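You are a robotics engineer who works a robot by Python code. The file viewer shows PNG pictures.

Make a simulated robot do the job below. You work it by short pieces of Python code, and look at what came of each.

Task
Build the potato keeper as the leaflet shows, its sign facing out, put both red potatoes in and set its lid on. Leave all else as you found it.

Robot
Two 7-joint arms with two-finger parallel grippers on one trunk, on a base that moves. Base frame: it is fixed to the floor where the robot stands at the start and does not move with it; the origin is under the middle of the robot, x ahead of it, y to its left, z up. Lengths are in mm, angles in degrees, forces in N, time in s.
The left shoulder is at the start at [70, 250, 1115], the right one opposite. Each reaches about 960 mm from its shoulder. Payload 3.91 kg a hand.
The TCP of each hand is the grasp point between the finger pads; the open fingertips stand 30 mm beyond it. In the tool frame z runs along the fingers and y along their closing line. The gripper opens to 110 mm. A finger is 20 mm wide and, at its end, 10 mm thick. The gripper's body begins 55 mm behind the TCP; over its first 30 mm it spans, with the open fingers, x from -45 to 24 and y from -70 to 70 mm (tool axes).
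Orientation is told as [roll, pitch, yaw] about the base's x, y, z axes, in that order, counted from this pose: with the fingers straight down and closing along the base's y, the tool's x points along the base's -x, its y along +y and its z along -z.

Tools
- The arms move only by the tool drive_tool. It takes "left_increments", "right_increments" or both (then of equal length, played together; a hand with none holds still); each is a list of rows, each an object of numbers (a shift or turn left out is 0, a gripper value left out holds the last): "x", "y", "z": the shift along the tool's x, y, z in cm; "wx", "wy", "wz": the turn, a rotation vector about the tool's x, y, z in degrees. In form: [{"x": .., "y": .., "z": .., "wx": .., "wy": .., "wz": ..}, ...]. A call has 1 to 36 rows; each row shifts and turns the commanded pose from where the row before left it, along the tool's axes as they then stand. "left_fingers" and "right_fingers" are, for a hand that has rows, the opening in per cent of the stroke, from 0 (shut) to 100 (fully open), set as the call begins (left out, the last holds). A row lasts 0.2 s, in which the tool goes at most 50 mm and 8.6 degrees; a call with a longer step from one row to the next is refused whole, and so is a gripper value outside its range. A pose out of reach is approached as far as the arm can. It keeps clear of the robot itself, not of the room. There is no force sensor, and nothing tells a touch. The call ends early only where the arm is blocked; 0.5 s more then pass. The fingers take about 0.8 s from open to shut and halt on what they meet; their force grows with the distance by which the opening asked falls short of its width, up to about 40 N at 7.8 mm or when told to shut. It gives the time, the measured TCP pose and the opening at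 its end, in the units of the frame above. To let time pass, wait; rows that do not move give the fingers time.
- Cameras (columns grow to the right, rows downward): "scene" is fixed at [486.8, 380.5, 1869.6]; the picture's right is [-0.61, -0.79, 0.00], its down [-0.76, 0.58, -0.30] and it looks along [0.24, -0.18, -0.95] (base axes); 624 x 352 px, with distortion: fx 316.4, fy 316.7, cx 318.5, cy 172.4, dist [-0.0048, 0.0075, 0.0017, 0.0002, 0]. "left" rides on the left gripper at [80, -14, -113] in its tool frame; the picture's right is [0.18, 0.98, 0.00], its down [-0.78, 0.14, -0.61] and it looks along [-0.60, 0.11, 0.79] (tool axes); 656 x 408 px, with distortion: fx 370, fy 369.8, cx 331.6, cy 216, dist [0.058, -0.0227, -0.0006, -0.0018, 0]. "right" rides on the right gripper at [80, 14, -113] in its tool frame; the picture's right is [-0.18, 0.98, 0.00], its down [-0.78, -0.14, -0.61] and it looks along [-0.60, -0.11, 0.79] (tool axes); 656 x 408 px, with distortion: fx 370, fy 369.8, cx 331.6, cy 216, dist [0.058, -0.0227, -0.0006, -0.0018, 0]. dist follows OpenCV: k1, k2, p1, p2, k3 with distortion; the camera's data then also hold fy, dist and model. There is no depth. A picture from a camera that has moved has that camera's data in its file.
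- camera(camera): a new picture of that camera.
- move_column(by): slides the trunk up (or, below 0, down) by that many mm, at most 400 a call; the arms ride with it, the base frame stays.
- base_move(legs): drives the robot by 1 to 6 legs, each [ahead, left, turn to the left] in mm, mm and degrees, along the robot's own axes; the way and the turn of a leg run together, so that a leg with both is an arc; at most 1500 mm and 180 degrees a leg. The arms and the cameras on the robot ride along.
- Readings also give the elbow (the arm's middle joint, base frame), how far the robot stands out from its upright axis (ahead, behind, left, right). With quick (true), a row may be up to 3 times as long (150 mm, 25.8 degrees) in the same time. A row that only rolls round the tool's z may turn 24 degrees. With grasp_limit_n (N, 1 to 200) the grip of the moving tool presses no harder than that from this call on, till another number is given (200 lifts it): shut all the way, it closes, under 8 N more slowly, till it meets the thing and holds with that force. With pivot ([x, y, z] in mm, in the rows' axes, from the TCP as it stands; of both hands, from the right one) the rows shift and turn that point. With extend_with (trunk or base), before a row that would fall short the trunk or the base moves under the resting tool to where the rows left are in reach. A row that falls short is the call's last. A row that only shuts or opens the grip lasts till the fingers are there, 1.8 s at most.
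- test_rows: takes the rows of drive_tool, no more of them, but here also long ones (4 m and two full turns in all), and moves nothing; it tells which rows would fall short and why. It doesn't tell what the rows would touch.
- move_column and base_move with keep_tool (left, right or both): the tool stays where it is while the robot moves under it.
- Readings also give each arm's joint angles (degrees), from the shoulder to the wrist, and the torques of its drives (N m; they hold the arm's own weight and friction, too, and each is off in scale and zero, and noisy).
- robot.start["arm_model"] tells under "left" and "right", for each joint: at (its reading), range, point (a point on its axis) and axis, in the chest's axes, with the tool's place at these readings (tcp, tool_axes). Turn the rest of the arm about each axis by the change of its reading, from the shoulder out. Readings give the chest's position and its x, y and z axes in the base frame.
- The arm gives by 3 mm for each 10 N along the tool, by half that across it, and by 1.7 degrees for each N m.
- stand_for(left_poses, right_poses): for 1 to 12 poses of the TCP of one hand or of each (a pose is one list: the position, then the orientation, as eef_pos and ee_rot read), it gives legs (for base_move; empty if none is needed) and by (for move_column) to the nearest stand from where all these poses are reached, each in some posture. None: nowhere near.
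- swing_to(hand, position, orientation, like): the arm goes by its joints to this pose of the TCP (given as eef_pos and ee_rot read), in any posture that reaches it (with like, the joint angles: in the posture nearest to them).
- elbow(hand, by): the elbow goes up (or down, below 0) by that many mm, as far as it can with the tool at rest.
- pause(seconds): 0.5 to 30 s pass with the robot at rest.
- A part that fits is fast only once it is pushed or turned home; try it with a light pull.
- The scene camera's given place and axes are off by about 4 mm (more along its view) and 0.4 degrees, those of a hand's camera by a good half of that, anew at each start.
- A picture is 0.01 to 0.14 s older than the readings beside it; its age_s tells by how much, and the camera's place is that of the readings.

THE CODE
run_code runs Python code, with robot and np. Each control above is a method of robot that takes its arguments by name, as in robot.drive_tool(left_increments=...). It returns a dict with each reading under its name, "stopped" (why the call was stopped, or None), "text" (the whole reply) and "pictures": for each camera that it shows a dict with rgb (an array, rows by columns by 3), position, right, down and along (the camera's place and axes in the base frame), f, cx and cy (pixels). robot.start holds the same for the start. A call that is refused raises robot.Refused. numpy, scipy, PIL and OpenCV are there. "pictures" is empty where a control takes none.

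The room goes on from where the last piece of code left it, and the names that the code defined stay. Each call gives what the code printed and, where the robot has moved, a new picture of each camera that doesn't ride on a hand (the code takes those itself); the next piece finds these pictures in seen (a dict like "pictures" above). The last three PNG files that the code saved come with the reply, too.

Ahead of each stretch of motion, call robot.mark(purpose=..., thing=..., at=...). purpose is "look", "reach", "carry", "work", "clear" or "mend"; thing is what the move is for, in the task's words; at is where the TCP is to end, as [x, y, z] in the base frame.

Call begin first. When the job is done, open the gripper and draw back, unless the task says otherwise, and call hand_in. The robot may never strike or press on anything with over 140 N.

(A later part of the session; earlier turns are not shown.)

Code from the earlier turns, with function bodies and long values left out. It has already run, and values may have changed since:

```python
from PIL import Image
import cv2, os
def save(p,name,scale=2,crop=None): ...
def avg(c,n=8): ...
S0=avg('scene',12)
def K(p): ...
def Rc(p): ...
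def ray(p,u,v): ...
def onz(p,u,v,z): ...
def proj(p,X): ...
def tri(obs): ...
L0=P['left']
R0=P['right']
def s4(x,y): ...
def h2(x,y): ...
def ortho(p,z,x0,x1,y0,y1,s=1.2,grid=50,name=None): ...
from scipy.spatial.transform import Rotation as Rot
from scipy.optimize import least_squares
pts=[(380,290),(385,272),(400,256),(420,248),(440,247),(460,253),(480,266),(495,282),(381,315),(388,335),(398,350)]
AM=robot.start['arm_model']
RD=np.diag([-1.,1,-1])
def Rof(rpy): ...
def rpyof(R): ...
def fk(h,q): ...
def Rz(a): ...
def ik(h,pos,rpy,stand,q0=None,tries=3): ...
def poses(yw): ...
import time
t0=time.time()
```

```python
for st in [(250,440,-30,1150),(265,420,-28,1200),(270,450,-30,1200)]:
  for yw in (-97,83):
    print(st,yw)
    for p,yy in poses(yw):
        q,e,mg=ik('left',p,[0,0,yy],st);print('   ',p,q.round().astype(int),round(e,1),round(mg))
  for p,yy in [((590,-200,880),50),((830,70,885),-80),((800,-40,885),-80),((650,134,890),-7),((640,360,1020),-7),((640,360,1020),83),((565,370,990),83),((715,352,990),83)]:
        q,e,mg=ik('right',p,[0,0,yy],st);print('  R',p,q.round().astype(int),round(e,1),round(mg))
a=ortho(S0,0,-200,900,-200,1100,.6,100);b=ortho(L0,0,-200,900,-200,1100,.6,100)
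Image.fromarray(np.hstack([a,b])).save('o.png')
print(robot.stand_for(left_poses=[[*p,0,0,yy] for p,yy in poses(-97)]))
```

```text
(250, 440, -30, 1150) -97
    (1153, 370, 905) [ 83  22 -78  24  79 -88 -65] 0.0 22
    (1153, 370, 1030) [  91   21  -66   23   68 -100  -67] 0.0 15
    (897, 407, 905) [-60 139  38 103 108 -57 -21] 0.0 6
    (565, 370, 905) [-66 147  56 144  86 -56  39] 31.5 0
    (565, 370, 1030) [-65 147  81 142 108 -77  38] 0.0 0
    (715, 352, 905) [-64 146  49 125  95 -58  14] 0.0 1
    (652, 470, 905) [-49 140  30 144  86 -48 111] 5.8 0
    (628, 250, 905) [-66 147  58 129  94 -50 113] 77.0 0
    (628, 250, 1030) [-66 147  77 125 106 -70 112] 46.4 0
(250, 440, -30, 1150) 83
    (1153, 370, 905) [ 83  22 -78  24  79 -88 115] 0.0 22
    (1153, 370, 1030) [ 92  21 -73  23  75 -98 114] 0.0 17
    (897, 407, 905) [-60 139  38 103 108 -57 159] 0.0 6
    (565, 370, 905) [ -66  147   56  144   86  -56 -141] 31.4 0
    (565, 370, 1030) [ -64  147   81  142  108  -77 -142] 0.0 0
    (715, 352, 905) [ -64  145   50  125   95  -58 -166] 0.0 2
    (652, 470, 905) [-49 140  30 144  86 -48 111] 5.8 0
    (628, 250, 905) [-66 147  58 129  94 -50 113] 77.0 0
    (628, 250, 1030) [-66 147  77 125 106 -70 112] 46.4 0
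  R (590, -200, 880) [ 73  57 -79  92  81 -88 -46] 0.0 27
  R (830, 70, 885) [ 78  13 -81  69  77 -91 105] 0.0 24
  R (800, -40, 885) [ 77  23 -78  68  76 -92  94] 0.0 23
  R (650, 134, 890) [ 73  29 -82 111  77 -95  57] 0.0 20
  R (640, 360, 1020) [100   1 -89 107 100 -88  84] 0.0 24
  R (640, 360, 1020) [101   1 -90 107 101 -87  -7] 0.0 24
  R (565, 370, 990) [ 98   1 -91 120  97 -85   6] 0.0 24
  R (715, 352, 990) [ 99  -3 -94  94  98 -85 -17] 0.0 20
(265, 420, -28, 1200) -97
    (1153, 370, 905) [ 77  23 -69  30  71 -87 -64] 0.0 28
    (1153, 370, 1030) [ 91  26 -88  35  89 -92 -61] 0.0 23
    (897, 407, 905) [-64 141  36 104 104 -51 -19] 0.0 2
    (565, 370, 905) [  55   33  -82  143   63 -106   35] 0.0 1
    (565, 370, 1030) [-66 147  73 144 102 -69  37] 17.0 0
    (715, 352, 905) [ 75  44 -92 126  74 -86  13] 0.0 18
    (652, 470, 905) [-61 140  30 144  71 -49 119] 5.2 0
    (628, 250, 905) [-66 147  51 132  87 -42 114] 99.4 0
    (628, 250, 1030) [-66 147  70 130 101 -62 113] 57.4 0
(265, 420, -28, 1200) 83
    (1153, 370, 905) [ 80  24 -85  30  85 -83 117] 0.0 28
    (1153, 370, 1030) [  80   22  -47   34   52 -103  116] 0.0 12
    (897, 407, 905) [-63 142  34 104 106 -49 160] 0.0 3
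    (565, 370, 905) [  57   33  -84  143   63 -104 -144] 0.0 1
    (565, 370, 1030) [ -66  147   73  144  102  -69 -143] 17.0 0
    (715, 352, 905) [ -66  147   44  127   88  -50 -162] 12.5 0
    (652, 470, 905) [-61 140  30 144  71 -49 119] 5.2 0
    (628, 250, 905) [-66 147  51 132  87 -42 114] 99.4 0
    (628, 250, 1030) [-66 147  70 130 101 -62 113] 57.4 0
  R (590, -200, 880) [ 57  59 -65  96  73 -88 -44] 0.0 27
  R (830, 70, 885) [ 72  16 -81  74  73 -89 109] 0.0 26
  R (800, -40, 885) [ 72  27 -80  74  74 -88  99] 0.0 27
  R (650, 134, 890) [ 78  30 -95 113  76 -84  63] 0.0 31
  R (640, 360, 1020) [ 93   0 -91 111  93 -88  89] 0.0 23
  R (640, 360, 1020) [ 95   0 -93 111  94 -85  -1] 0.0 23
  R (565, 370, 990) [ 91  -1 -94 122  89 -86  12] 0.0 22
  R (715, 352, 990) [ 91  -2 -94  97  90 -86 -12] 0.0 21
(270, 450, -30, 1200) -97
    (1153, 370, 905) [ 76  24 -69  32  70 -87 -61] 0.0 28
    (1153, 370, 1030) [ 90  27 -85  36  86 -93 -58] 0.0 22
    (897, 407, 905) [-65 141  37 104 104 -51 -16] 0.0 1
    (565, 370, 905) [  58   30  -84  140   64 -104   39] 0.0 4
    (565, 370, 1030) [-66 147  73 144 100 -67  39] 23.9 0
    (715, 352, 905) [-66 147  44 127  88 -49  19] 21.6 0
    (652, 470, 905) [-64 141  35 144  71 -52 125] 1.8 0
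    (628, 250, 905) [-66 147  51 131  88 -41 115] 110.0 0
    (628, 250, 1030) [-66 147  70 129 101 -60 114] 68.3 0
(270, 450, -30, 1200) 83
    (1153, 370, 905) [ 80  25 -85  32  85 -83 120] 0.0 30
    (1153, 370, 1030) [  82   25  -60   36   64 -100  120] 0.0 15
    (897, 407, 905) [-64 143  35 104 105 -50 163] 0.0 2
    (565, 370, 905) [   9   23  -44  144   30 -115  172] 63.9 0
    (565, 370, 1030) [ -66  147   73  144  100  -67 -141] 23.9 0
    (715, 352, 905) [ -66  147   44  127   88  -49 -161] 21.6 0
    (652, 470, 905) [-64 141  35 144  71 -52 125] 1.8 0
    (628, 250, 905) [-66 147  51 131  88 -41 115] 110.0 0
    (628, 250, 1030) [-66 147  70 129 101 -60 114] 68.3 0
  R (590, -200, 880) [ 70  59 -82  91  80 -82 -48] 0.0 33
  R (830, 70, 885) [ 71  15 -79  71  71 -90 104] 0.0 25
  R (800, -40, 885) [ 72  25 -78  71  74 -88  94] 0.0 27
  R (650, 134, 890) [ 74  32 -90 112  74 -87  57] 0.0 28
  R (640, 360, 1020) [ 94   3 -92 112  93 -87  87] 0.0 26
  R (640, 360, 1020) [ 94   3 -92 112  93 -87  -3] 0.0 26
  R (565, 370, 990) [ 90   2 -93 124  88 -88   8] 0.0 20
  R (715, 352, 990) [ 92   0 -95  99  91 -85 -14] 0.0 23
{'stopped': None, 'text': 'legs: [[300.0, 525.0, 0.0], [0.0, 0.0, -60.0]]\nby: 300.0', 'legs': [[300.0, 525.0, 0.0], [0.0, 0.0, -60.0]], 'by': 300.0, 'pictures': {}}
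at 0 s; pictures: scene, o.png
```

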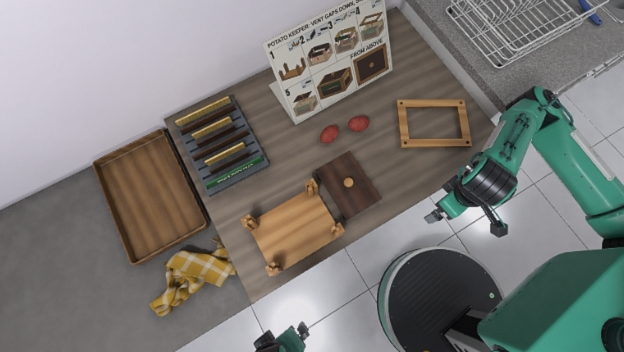

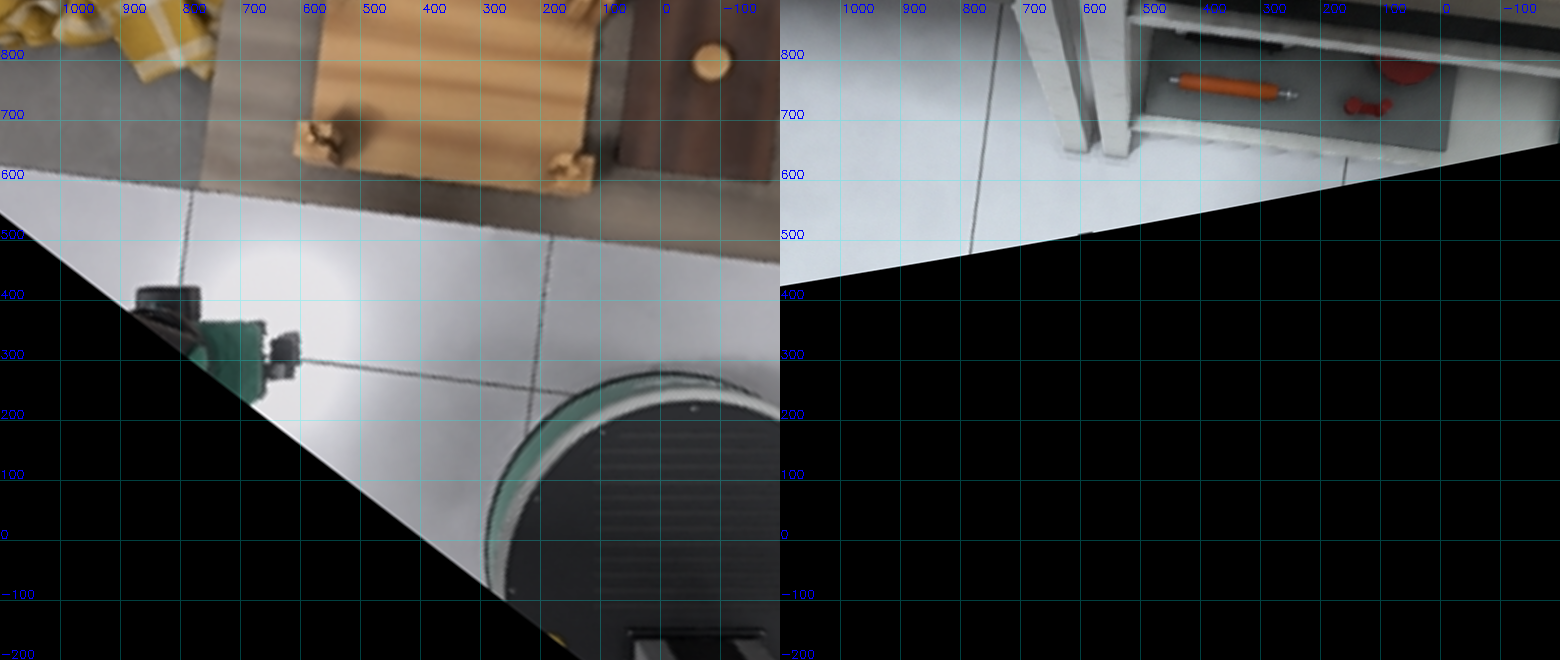

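```python
for st in [(250,440,-30,1150),(270,480,-30,1180),(280,520,-30,1180),(275,500,-25,1180)]:
    print(st)
    for p,yy in poses(-97):
        q,e,mg=ik('left',p,[0,0,yy],st,q0=[75,30,-85,110,75,-88,yy+100]);print('   ',p,q.round().astype(int),round(e,1),round(mg))
    print(robot.stand_for(left_poses=[[*p,0,0,yy] for p,yy in poses(-97)])['text']) if 0 else None
```

```text
(250, 440, -30, 1150)
    (1153, 370, 905) [ 85  22 -86  24  87 -86 -65] 0.0 22
    (1153, 370, 1030) [ 96  22 -94  23  94 -95 -66] 0.0 20
    (897, 407, 905) [ 85  54 -92 103  86 -85 -18] 0.0 30
    (565, 370, 905) [  87   33 -100  142   80  -85   43] 0.0 2
    (565, 370, 1030) [106  34 -90 142 106 -85  41] 0.0 2
    (715, 352, 905) [  90   44 -100  125   85  -82   14] 0.0 19
    (652, 470, 905) [  39   52  -47  144   73 -112  100] 5.8 0
    (628, 250, 905) [ 87  24 -97 120  84 -85 120] 0.0 24
    (628, 250, 1030) [101  24 -90 119 101 -89 118] 0.0 25
(270, 480, -30, 1180)
    (1153, 370, 905) [ 82  19 -86  25  86 -84 -61] 0.0 23
    (1153, 370, 1030) [ 94  21 -94  29  94 -92 -60] 0.0 23
    (897, 407, 905) [ 85  48 -96 102  85 -81 -13] 0.0 34
    (565, 370, 905) [  83   24 -101  137   75  -85   46] 0.0 7
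    (565, 370, 1030) [ 99  25 -90 138  98 -87  46] 0.0 6
    (715, 352, 905) [ 82  37 -95 121  79 -85  18] 0.0 23
    (652, 470, 905) [ 79  52 -98 142  73 -85 115] 0.0 2
    (628, 250, 905) [ 86  17 -99 114  82 -82 121] 0.0 30
    (628, 250, 1030) [ 98  17 -92 115  97 -87 121] 0.0 28
(280, 520, -30, 1180)
    (1153, 370, 905) [ 82  12 -82  17  82 -85 -62] 0.0 15
    (1153, 370, 1030) [ 93  15 -92  22  92 -92 -60] 0.0 20
    (897, 407, 905) [ 86  43 -97  99  85 -81 -10] 0.0 34
    (565, 370, 905) [  82   18 -100  131   77  -86   47] 0.0 13
    (565, 370, 1030) [ 97  19 -88 133  97 -88  47] 0.0 11
    (715, 352, 905) [ 82  31 -95 117  80 -85  20] 0.0 27
    (652, 470, 905) [  83   43 -101  139   75  -84  120] 0.0 5
    (628, 250, 905) [ 86  11 -99 108  83 -82 121] 0.0 33
    (628, 250, 1030) [ 97  11 -91 109  97 -89 120] 0.0 26
(275, 500, -25, 1180)
    (1153, 370, 905) [ 83   3 -84   6  83 -82 -69] 9.9 4
    (1153, 370, 1030) [ 92   3 -85   6  85 -92 -69] 7.2 4
    (897, 407, 905) [ 85  38 -97  96  86 -81 -13] 0.0 34
    (565, 370, 905) [ 82  17 -99 131  77 -86  43] 0.0 13
    (565, 370, 1030) [ 97  17 -89 132  98 -88  43] 0.0 12
    (715, 352, 905) [  86   27 -100  115   82  -81   17] 0.0 29
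    (652, 470, 905) [ 81  41 -98 137  75 -85 115] 0.0 7
    (628, 250, 905) [ 86   8 -99 107  83 -82 118] 0.0 31
    (628, 250, 1030) [ 98   9 -92 108  98 -87 117] 0.0 28
at 0 s; pictures: none, as the robot has not moved
```

```python
th=np.radians(-30.1);V=np.array([[np.sin(th)/th,-(1-np.cos(th))/th],[(1-np.cos(th))/th,np.sin(th)/th]])
v=np.linalg.solve(V,[286+2.8,518+1.4]);print(v)
robot.mark(purpose='reach',thing='slats of the potato keeper',at=[917,771,1118])
r=robot.base_move(legs=[[float(v[0]),float(v[1]),-30.1]]);print(r['text'])
ST=r
L1=avg('left',4);R1=avg('right',4)
save(L1,'l.png');save(R1,'r.png')
```

```text
[145.6953084  583.25876547]
t: 3.7
left_eef_pos: [918.6, 755.2, 1116.8]
left_ee_rot: [-0.3, 0.1, -30.4]
left_finger_gap: 110.0
left_joint angles: [6.2, 102.2, 14.3, 107.6, 108.4, -105.3, 20.9]
left_joint torques: [6.32, 25.77, 13.73, -0.8, 0.61, -0.21, 0.1]
left_elbow: [675.4, 1020.4, 1204.7]
right_eef_pos: [662.2, 312.3, 1102.4]
right_ee_rot: [-0.1, 0.1, -30.3]
right_finger_gap: 110.0
right_joint angles: [91.4, 11.4, -63.0, 109.7, 101.2, -115.1, 101.1]
right_joint torques: [23.02, 0.99, 8.55, -0.81, 0.33, -0.16, 0.14]
right_elbow: [525.7, 4.3, 1134.1]
trunk travel left (down, up): [-550.0, 390.0]
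robot x, y, heading: [289.7, 508.1, -30.4]
stands out: [534.0, 290.0, 718.0, 382.0]
chest position: [289.6, 508.5, 1113.1]
chest axes: [[0.8626, -0.5059, -0.0033], [0.5059, 0.8626, -0.0024], [0.004, 0.0004, 1.0]]
at 4 s; pictures: scene, l.png, r.png
```

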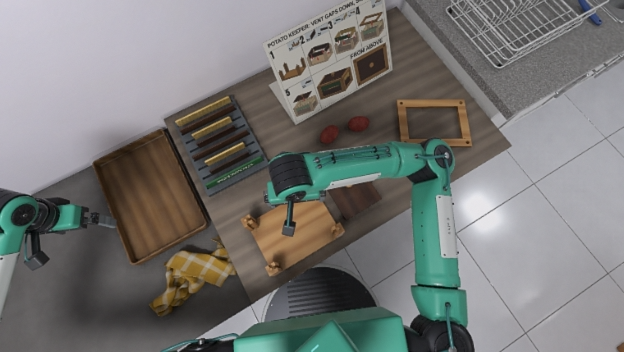

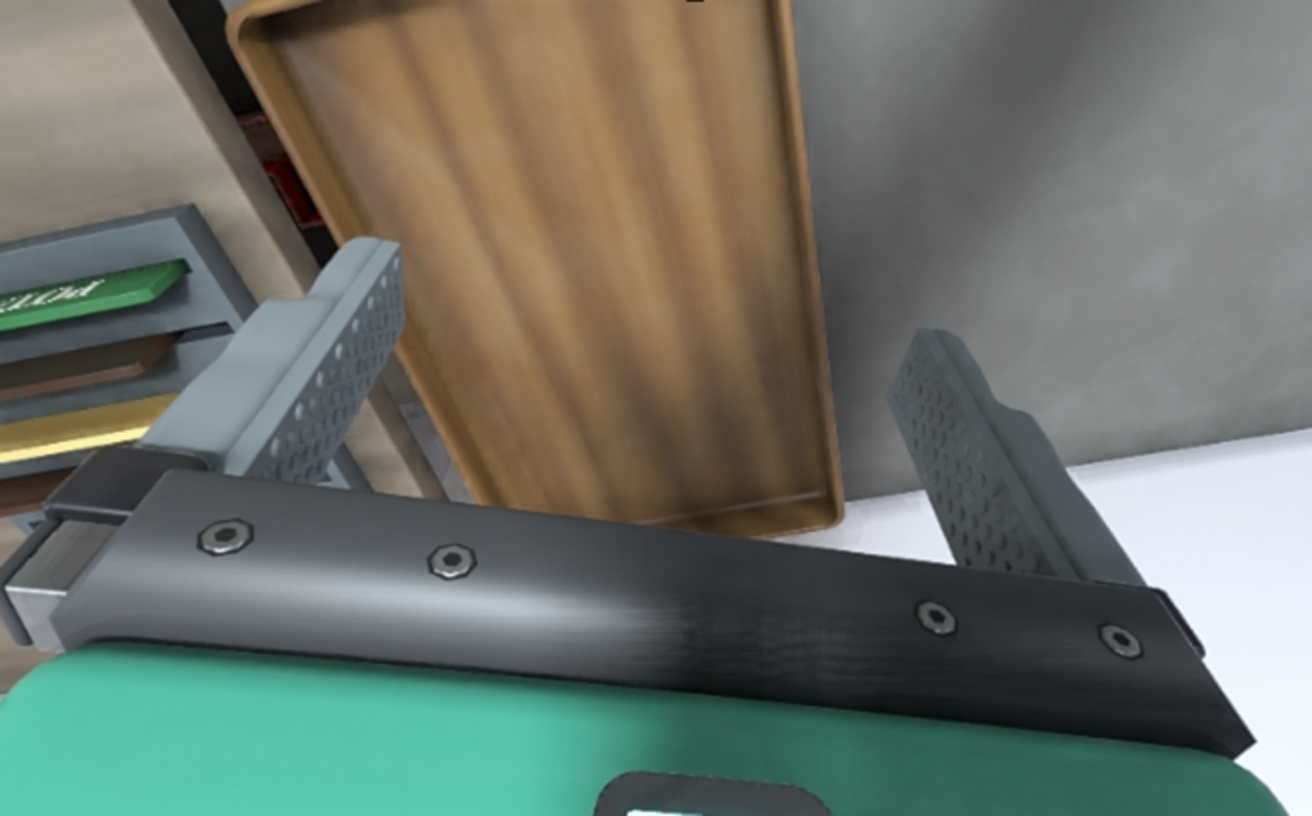

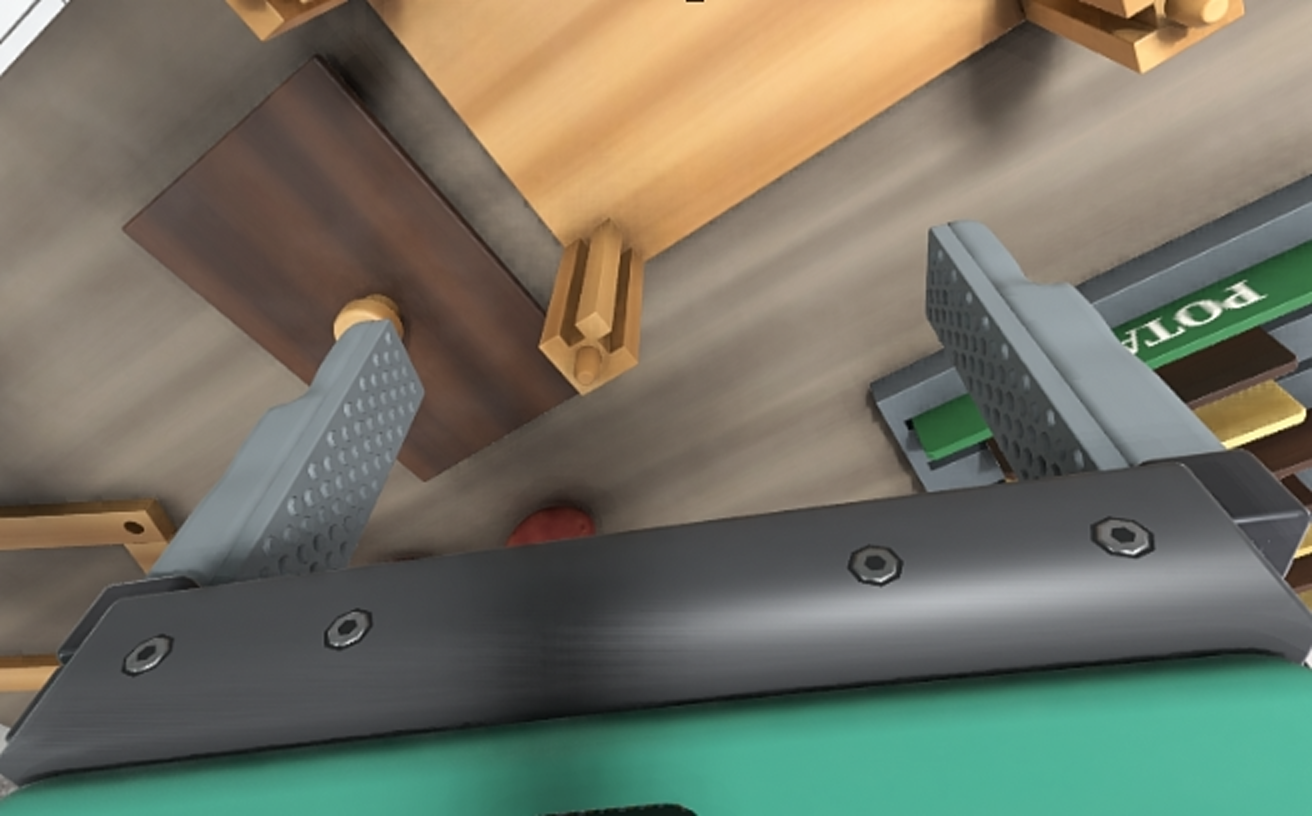

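```python
from scipy.spatial.transform import Slerp
def meas(h,r=None):
    r=r or ST
    return np.array(r[h+'_eef_pos'],float),Rof(r[h+'_ee_rot'])
CMD={h:meas(h) for h in('left','right')}
def toR(o): 
    o=np.array(o,float)
    return o if o.shape==(3,3) else (Rof([0,0,float(o)]) if o.shape==() else Rof(o))
def plan(h,wps,v=40,w=7.5,blend=40,acc=14,n=None,start=None):
    """wps: list of (pos,ori[,speed]); returns list of poses per row, corners rounded"""
    p0,R0_=start or CMD[h]
    Ps=[np.array(p0)]+[np.array(x[0],float) for x in wps];Rs=[R0_]+[toR(x[1]) for x in wps]
    vs=[x[2] if len(x)>2 else v for x in wps]
    pp=[Ps[0]];rv=[Rot.from_matrix(Rs[0])];vv=[vs[0]]
    for i in range(len(wps)):
        d=np.linalg.norm(Ps[i+1]-Ps[i]);a=np.degrees(Rot.from_matrix(Rs[i].T@Rs[i+1]).magnitude())
        m=max(2,int(np.ceil(max(d,a*v/w)*2)))
        sl=Slerp([0,1],Rot.from_matrix([Rs[i],Rs[i+1]]))
        ts=np.arange(1,m+1)/m
        pp+=list(Ps[i]+np.outer(ts,Ps[i+1]-Ps[i]));rr=sl(ts);rv+=[rr[j] for j in range(m)];vv+=[vs[i]]*m
    pp=np.array(pp);qq=np.array([x.as_quat() for x in rv]);vv=np.array(vv,float)
    for i in range(1,len(qq)):
        if qq[i]@qq[i-1]<0: qq[i]*=-1
    N=len(pp);k=int(blend*2)
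    if k>0 and len(wps)>1:
        cs=np.vstack([np.zeros(7),np.cumsum(np.hstack([pp,qq]),0)]);out=[]
        for i in range(N):
            kk=min(k,i,N-1-i);out.append((cs[i+kk+1]-cs[i-kk])/(2*kk+1))
        out=np.array(out);pp=out[:,:3];qq=out[:,3:]/np.linalg.norm(out[:,3:],axis=1)[:,None]
    RR=Rot.from_quat(qq)
    ds=np.maximum(np.linalg.norm(np.diff(pp,axis=0),axis=1),np.degrees((RR[:-1].inv()*RR[1:]).magnitude())*v/w)+1e-9
    sp=vv.copy();sp[0]=min(sp[0],4);sp[-1]=min(sp[-1],3)
    for i in range(1,N): sp[i]=min(sp[i],np.sqrt(sp[i-1]**2+2*acc*ds[i-1]))
    for i in range(N-2,-1,-1): sp[i]=min(sp[i],np.sqrt(sp[i+1]**2+2*acc*ds[i]))
    T=np.r_[0,np.cumsum(ds/((sp[:-1]+sp[1:])/2))]
    nn=max(n or 0,int(np.ceil(T[-1])),1);tt=np.arange(1,nn+1)/nn*T[-1];tt[-1]=T[-1]
    sl=Slerp(T,RR)
    return [(np.array([np.interp(t,T,pp[:,j]) for j in range(3)]),sl(t).as_matrix()) for t in tt]
def rows(h,poses,start=None):
    p,R=start or CMD[h];out=[]
    for q,Q in poses:
        d=R.T@(q-p)/10;a=Rot.from_matrix(R.T@Q).as_rotvec(degrees=True)
        out.append(dict(zip(['x','y','z','wx','wy','wz'],[round(float(x),5) for x in np.r_[d,a]])));p,R=q,Q
    return out
def show(r,hs=('left','right')):
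    for h in hs:
        p,R=meas(h,r)
        print(h,'t',r['t'],p,r[h+'_ee_rot'],'gap',r[h+'_finger_gap'],'| err',(p-CMD[h][0]).round(1),Rot.from_matrix(R@CMD[h][1].T).as_rotvec(degrees=True).round(2),'| q',np.round(r[h+'_joint angles']).astype(int),'z',r['chest position'][2])
    if r['stopped']: print('STOPPED',r['stopped'])
def run(pl,fing=None,test=False,**kw):
    global ST
    n=max(len(x) for x in pl.values());pl={h:x+[x[-1]]*(n-len(x)) for h,x in pl.items()}
    for i in range(0,n,36):
        a={h+'_increments':rows(h,x[i:i+36]) for h,x in pl.items()}
        if test: print(n,'rows',robot.test_rows(**a)['text']);return
        for h,f in (fing or {}).items(): a[h+'_fingers']=float(np.clip(f/110*100,0,100))
        r=robot.drive_tool(**a,**kw);ST=r
        for h,x in pl.items(): CMD[h]=x[i:i+36][-1]
        if r['stopped']: print(r['text']);break
    show(r,pl.keys());return r
def go(h,wps,gap=None,test=False,kw={},**k):
    return run({h:plan(h,wps,**k)},{h:gap} if gap is not None else None,test,**kw)
RL=Rz(-14)@Rot.from_euler('y',-48,degrees=True).as_matrix()@RD
print(rpyof(RL),RL[:,2])
go('right',[((680,-85,1110),RL)],test=True)
for p,yy in [((985,470,1100),-97),((934,405,900),-97)]:
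    print(ik('left',p,[0,0,yy],(289.7,508,-30.4,1113),q0=[85,40,-90,110,85,-88,0]))
```

```text
[ 7.9513867e-16 -4.8000000e+01 -1.4000000e+01] [ 0.72107025 -0.179783   -0.66913061]
13 rows every row is in reach
(array([ 116.02718982,   48.44563607, -102.49240463,   88.47660796,
        107.07031707,  -97.76255889,  -27.2852444 ]), np.float64(0.0013220917223468107), np.float64(17.237441110626435))
(array([ 93.11702248,  44.73404125, -98.07679747,  97.57865594,
        91.63537755, -83.90269059, -14.00718248]), np.float64(0.004280466673093081), np.float64(31.09730940594156))
at 4 s; pictures: scene
```

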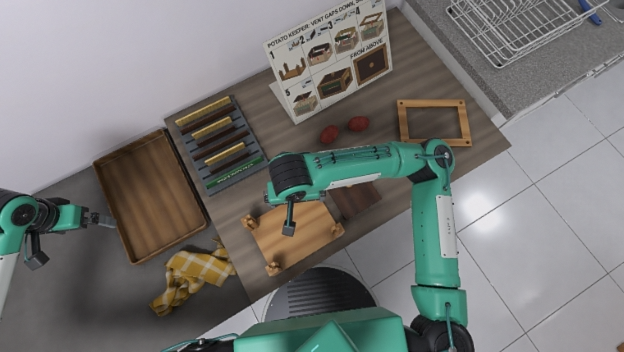

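```python
RL=Rof([0,-48,0])
robot.mark(purpose='look',thing='leaflet',at=[690,-85,1110])
go('right',[((690,-85,1110),RL)])
R2=avg('right',6)
im=np.ascontiguousarray(R2['rgb'][::-1,::-1])
Image.fromarray(cv2.resize(im[130:],None,fx=2.6,fy=2.6,interpolation=cv2.INTER_CUBIC)).save('r.png')
```

```text
right t 7.4 [ 688.2  -83.8 1111.7] [0.2, -48.1, -0.4] gap 110.0 | err [-1.8  1.2  1.7] [ 0.13 -0.1  -0.25] | q [ 84  64 -63 108  83 -64  14] z 1116.0
at 7 s; pictures: scene, r.png
```

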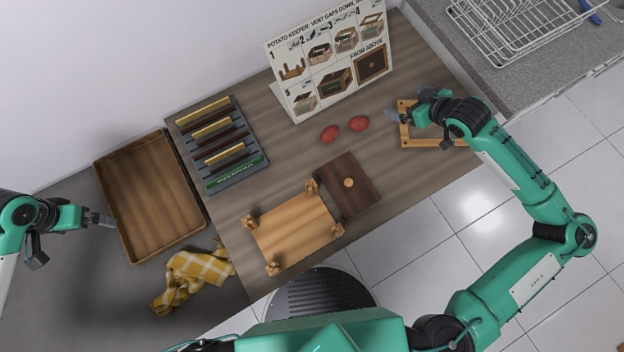

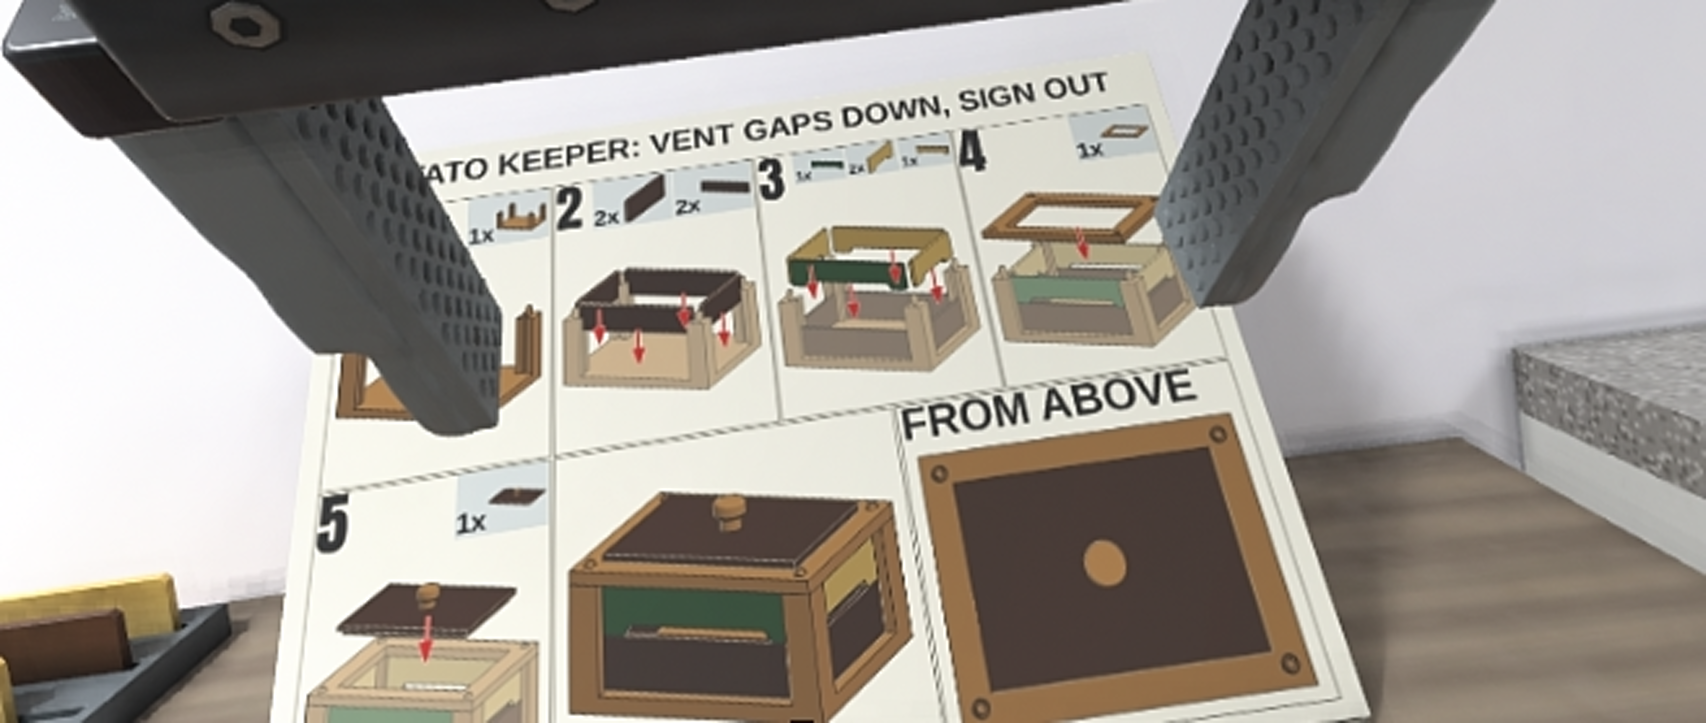

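```python
R2=avg('right',16)
im=np.ascontiguousarray(R2['rgb'][::-1,::-1])
Image.fromarray(cv2.resize(im[175:290,205:470],None,fx=6,fy=6,interpolation=cv2.INTER_LANCZOS4)).save('r.png')
Image.fromarray(cv2.resize(im[295:408,105:365],None,fx=6,fy=6,interpolation=cv2.INTER_LANCZOS4)).save('r2.png')
save(R1,'r3.png',10,(255,100,335,205))
```

```text
at 7 s; pictures: r.png, r2.png, r3.png
```

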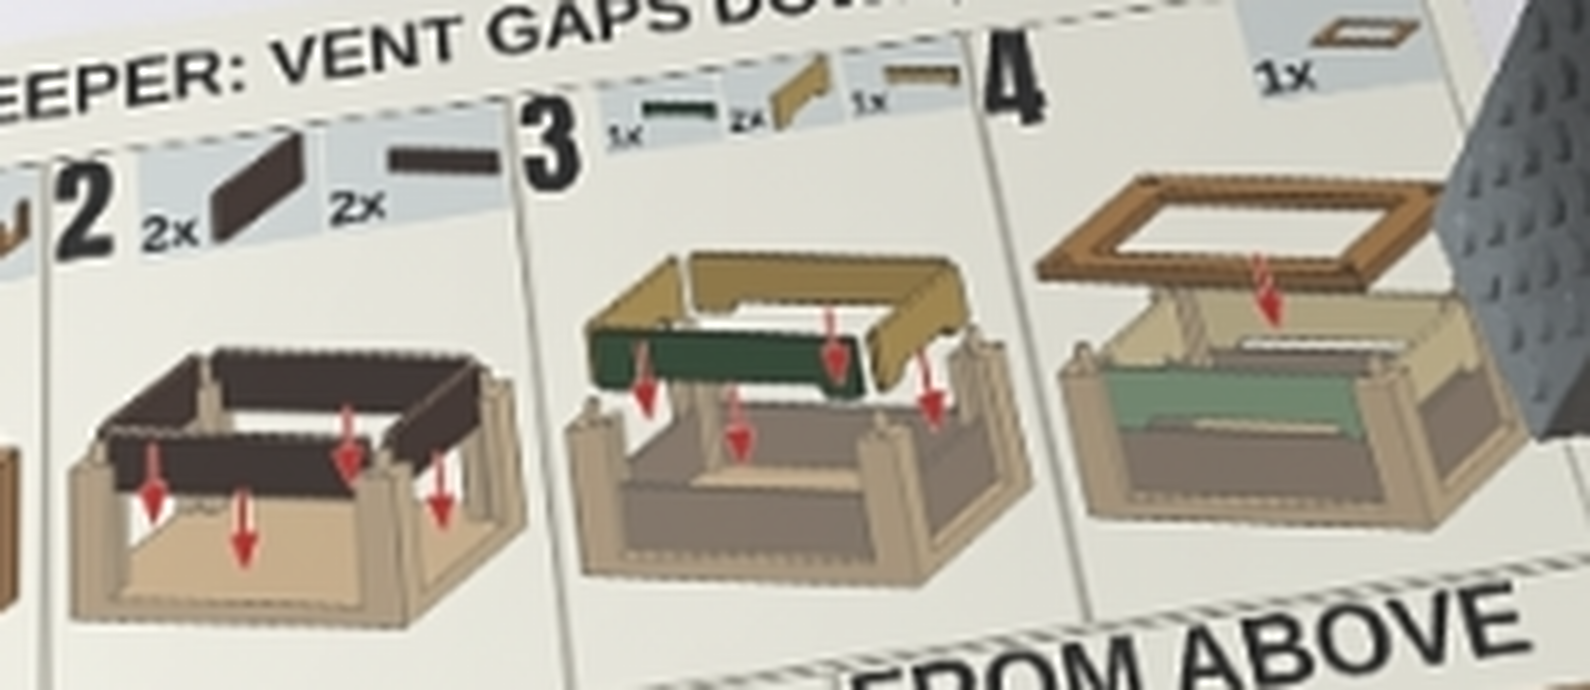

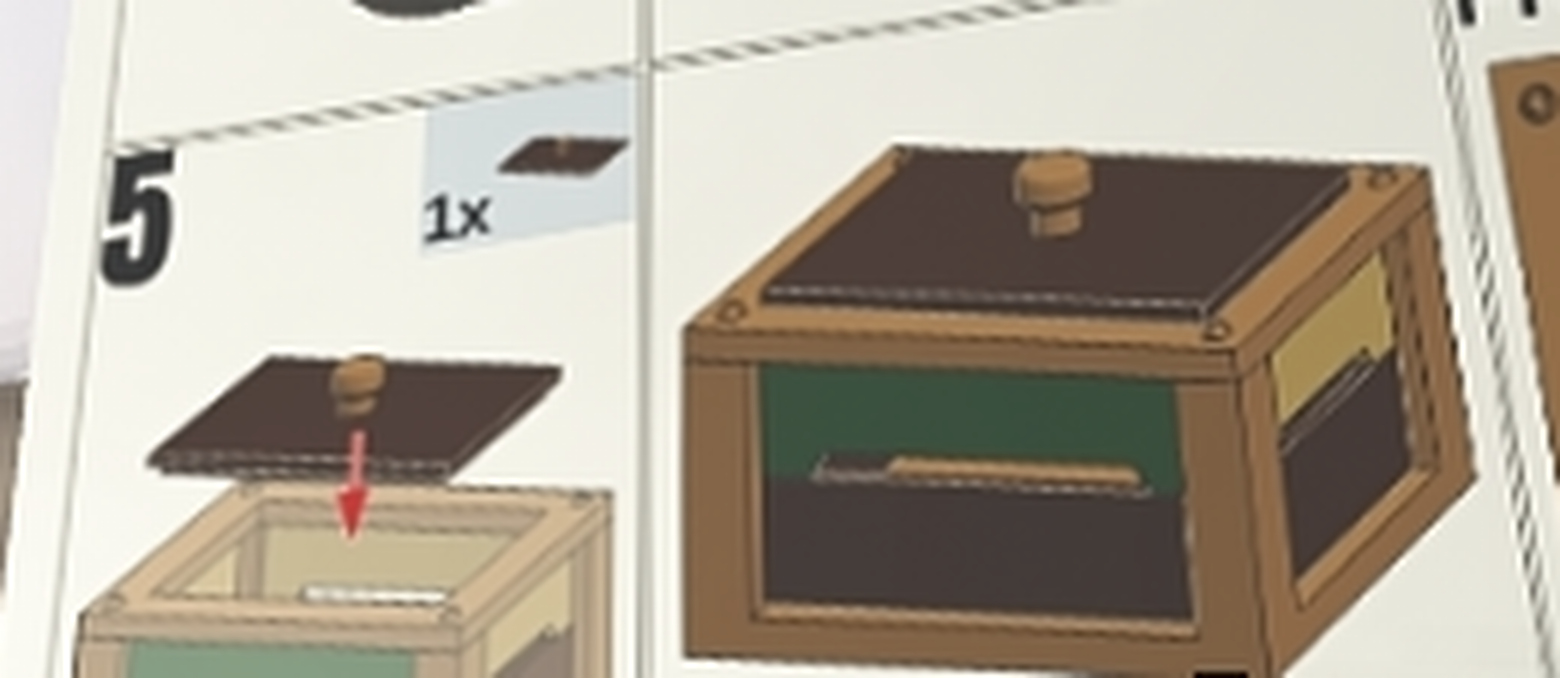

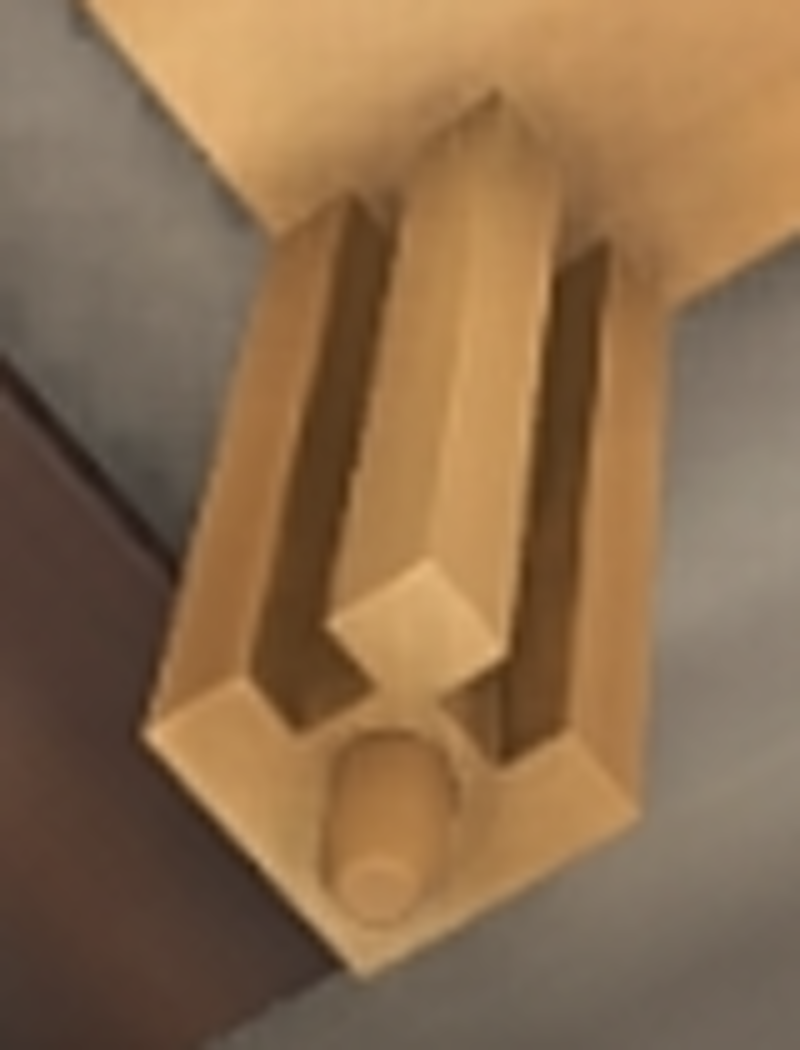

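```python
def stand(): return (*ST['robot x, y, heading'],ST['chest position'][2])
tgt=(975,480,1085)
q1,e,mg=ik('left',tgt,[0,0,-97],stand(),q0=[95,45,-92,90,98,-92,-25]);print(q1.round(),e)
q0=np.array(ST['left_joint angles']);x,y,hd,z=stand()
for t in np.linspace(0,1,7):
    a,B,pts=fk('left',q0+(q1-q0)*t);print((Rz(hd)@a+[x,y,z]).round(),(Rz(hd)@B)[:,2].round(2),(Rz(hd)@pts[3]+[x,y,z]).round())
```

```text
[ 116.   51. -103.   92.  106.  -96.  -26.] 0.00455501346440379
[ 915.  755. 1121.] [ 0. -0. -1.] [ 678. 1020. 1207.]
[ 928.  760. 1073.] [-0.07 -0.16 -0.99] [ 682. 1028. 1146.]
[ 942.  720. 1033.] [-0.15 -0.27 -0.95] [ 711. 1009. 1098.]
[ 954.  651. 1014.] [-0.2  -0.3  -0.93] [ 755.  969. 1078.]
[ 959.  575. 1019.] [-0.22 -0.26 -0.94] [ 800.  918. 1095.]
[ 962.  513. 1043.] [-0.15 -0.15 -0.98] [ 830.  865. 1149.]
[ 971.  480. 1085.] [ 0. -0. -1.] [ 833.  821. 1230.]
at 7 s; pictures: none, as the robot has not moved
```

```python
robot.mark(purpose='reach',thing='short dark slat',at=list(tgt))
r=robot.swing_to(hand='left',position=list(tgt),orientation=[0,0,-97],like=[102,47,-95,92,103,-93,-26]);ST=r
CMD['left']=(np.array(tgt,float),Rof([0,0,-97]));show(r)
L2=avg('left',8);save(L2,'l.png',2.4)
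S2=avg('scene',4)
```

```text
left t 12.6 [ 975.9  479.6 1084.4] [-0.1, -0.2, -96.7] gap 110.0 | err [ 0.9 -0.4 -0.6] [-0.19  0.12  0.3 ] | q [ 107   52  -90   92  101 -102  -25] z 1115.8
right t 12.6 [ 687.9  -84.3 1111.6] [0.2, -48.1, -0.4] gap 110.0 | err [-2.1  0.7  1.6] [ 0.13 -0.1  -0.25] | q [ 85  64 -64 108  83 -64  14] z 1115.8
at 13 s; pictures: scene, l.png
```

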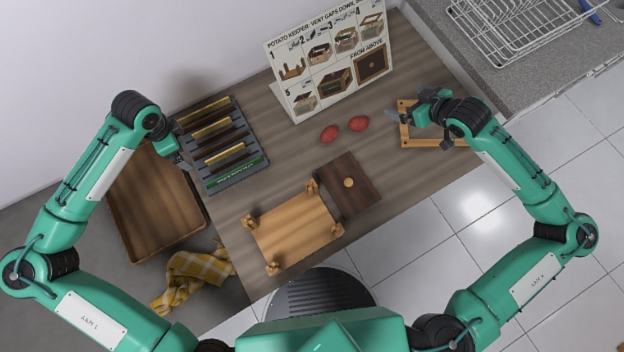

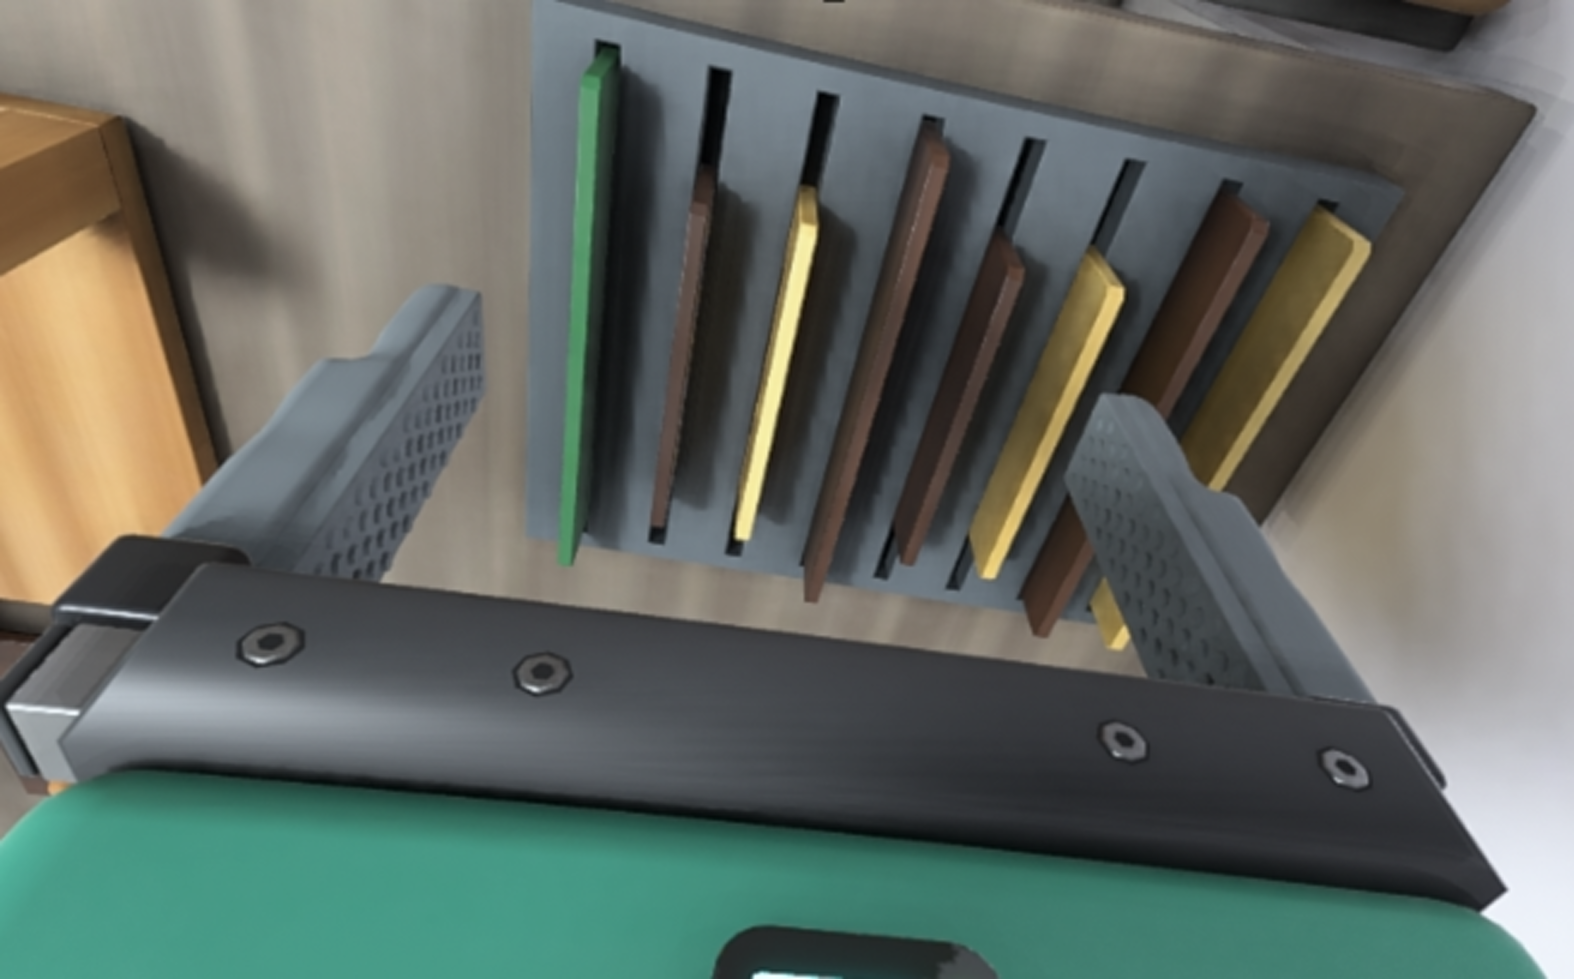

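```python
def zoom(p,crop,s,name=None,lines=None,pts=None,gamma=1.0,tick=10):
    x0,y0,x1,y1=crop;im=p['rgb'][y0:y1,x0:x1].astype(np.float32)/255
    im=(im**gamma*255).astype(np.uint8)
    im=cv2.resize(im,None,fx=s,fy=s,interpolation=cv2.INTER_CUBIC)
    f=lambda u,v:((u-x0+.5)*s-.5,(v-y0+.5)*s-.5)
    for u in range((x0//tick+1)*tick,x1,tick):
        c=int(f(u,0)[0]);cv2.line(im,(c,0),(c,8),(255,0,0),1);cv2.putText(im,str(u),(c-12,20),0,.4,(255,0,0),1)
    for v in range((y0//tick+1)*tick,y1,tick):
        c=int(f(0,v)[1]);cv2.line(im,(0,c),(8,c),(255,0,0),1);cv2.putText(im,str(v),(10,c+4),0,.4,(255,0,0),1)
    for L in lines or []:
        col=L[2] if len(L)>2 else (0,255,255)
        X=np.linspace(L[0],L[1],12)
        if ((X-p['position'])@Rc(p)[2]).min()<10: continue
        uv=proj(p,X)
        if np.abs(uv).max()>3000: continue
        q=np.array([f(*a) for a in uv])*16
        cv2.polylines(im,[q.astype(np.int32)],False,col,1,cv2.LINE_AA,4)
    for X in (pts if pts is not None else []):
        a=f(*proj(p,X)[0]);cv2.circle(im,(int(a[0]*16),int(a[1]*16)),3*16,(255,0,255),1,cv2.LINE_AA,4)
    if name: Image.fromarray(im).save(name)
    return im
def zp(crop,s): return lambda x,y:(crop[0]+(x+.5)/s-.5,crop[1]+(y+.5)/s-.5)
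zoom(L2,(225,5,435,125),7,'a.png',gamma=.7);zoom(L2,(215,195,485,280),6,'b.png',gamma=.7);zoom(L2,(400,45,600,165),7,'c.png',gamma=.7);
```

```text
at 13 s; pictures: a.png, b.png, c.png
```

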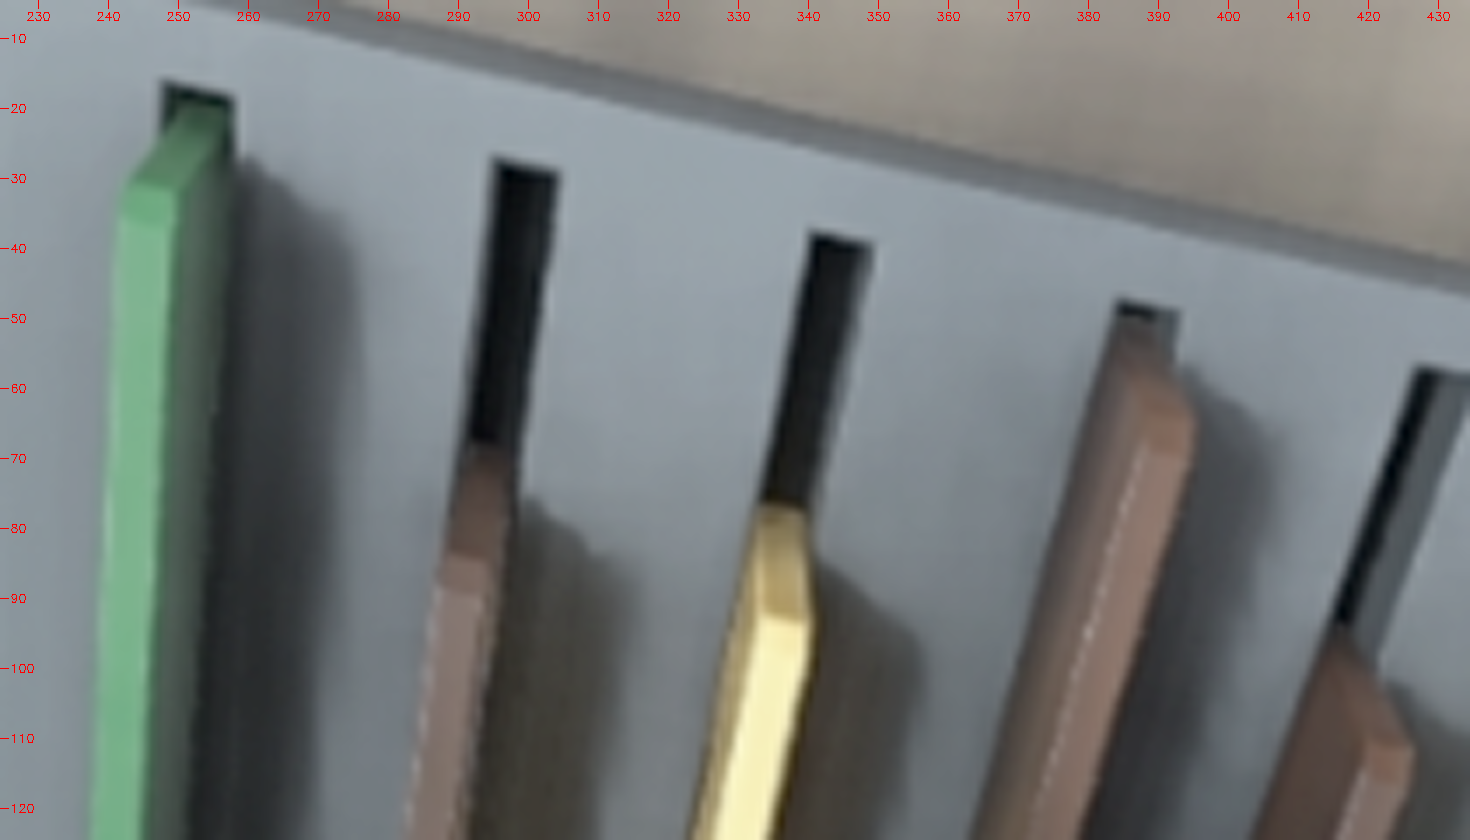

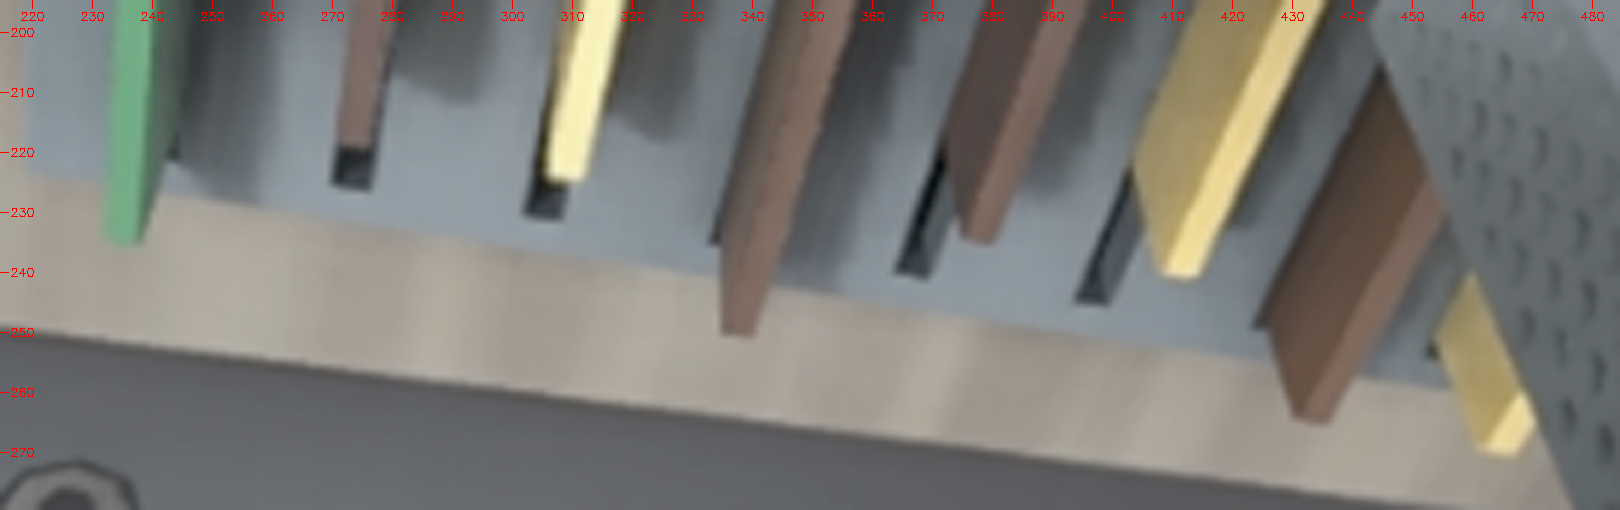

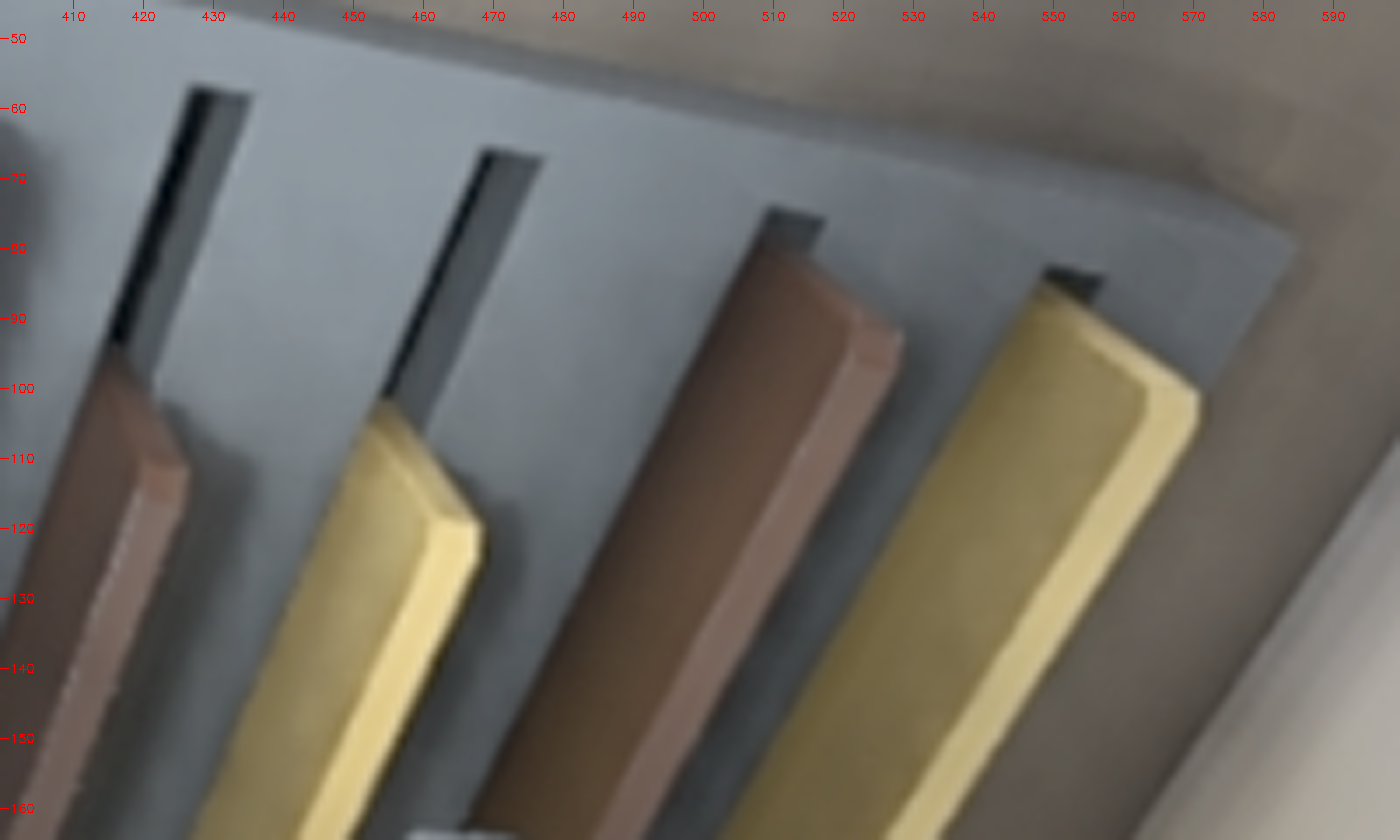

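```python
def cat(ims,name):
    H=max(i.shape[0] for i in ims)
    Image.fromarray(np.hstack([np.pad(i,((0,H-i.shape[0]),(0,6),(0,0)),constant_values=255) for i in ims])).save(name)
cat([zoom(L1,(0,90,130,270),6,gamma=.7),zoom(R1,(425,170,520,255),8,gamma=.7)],'a.png')
cat([zoom(R1,(500,0,630,45),8),zoom(R1,(105,0,185,45),7)],'b.png')
cat([zoom(L0,(205,155,280,255),9),zoom(L0,(0,95,70,190),8)],'c.png')
```

```text
at 13 s; pictures: a.png, b.png, c.png
```

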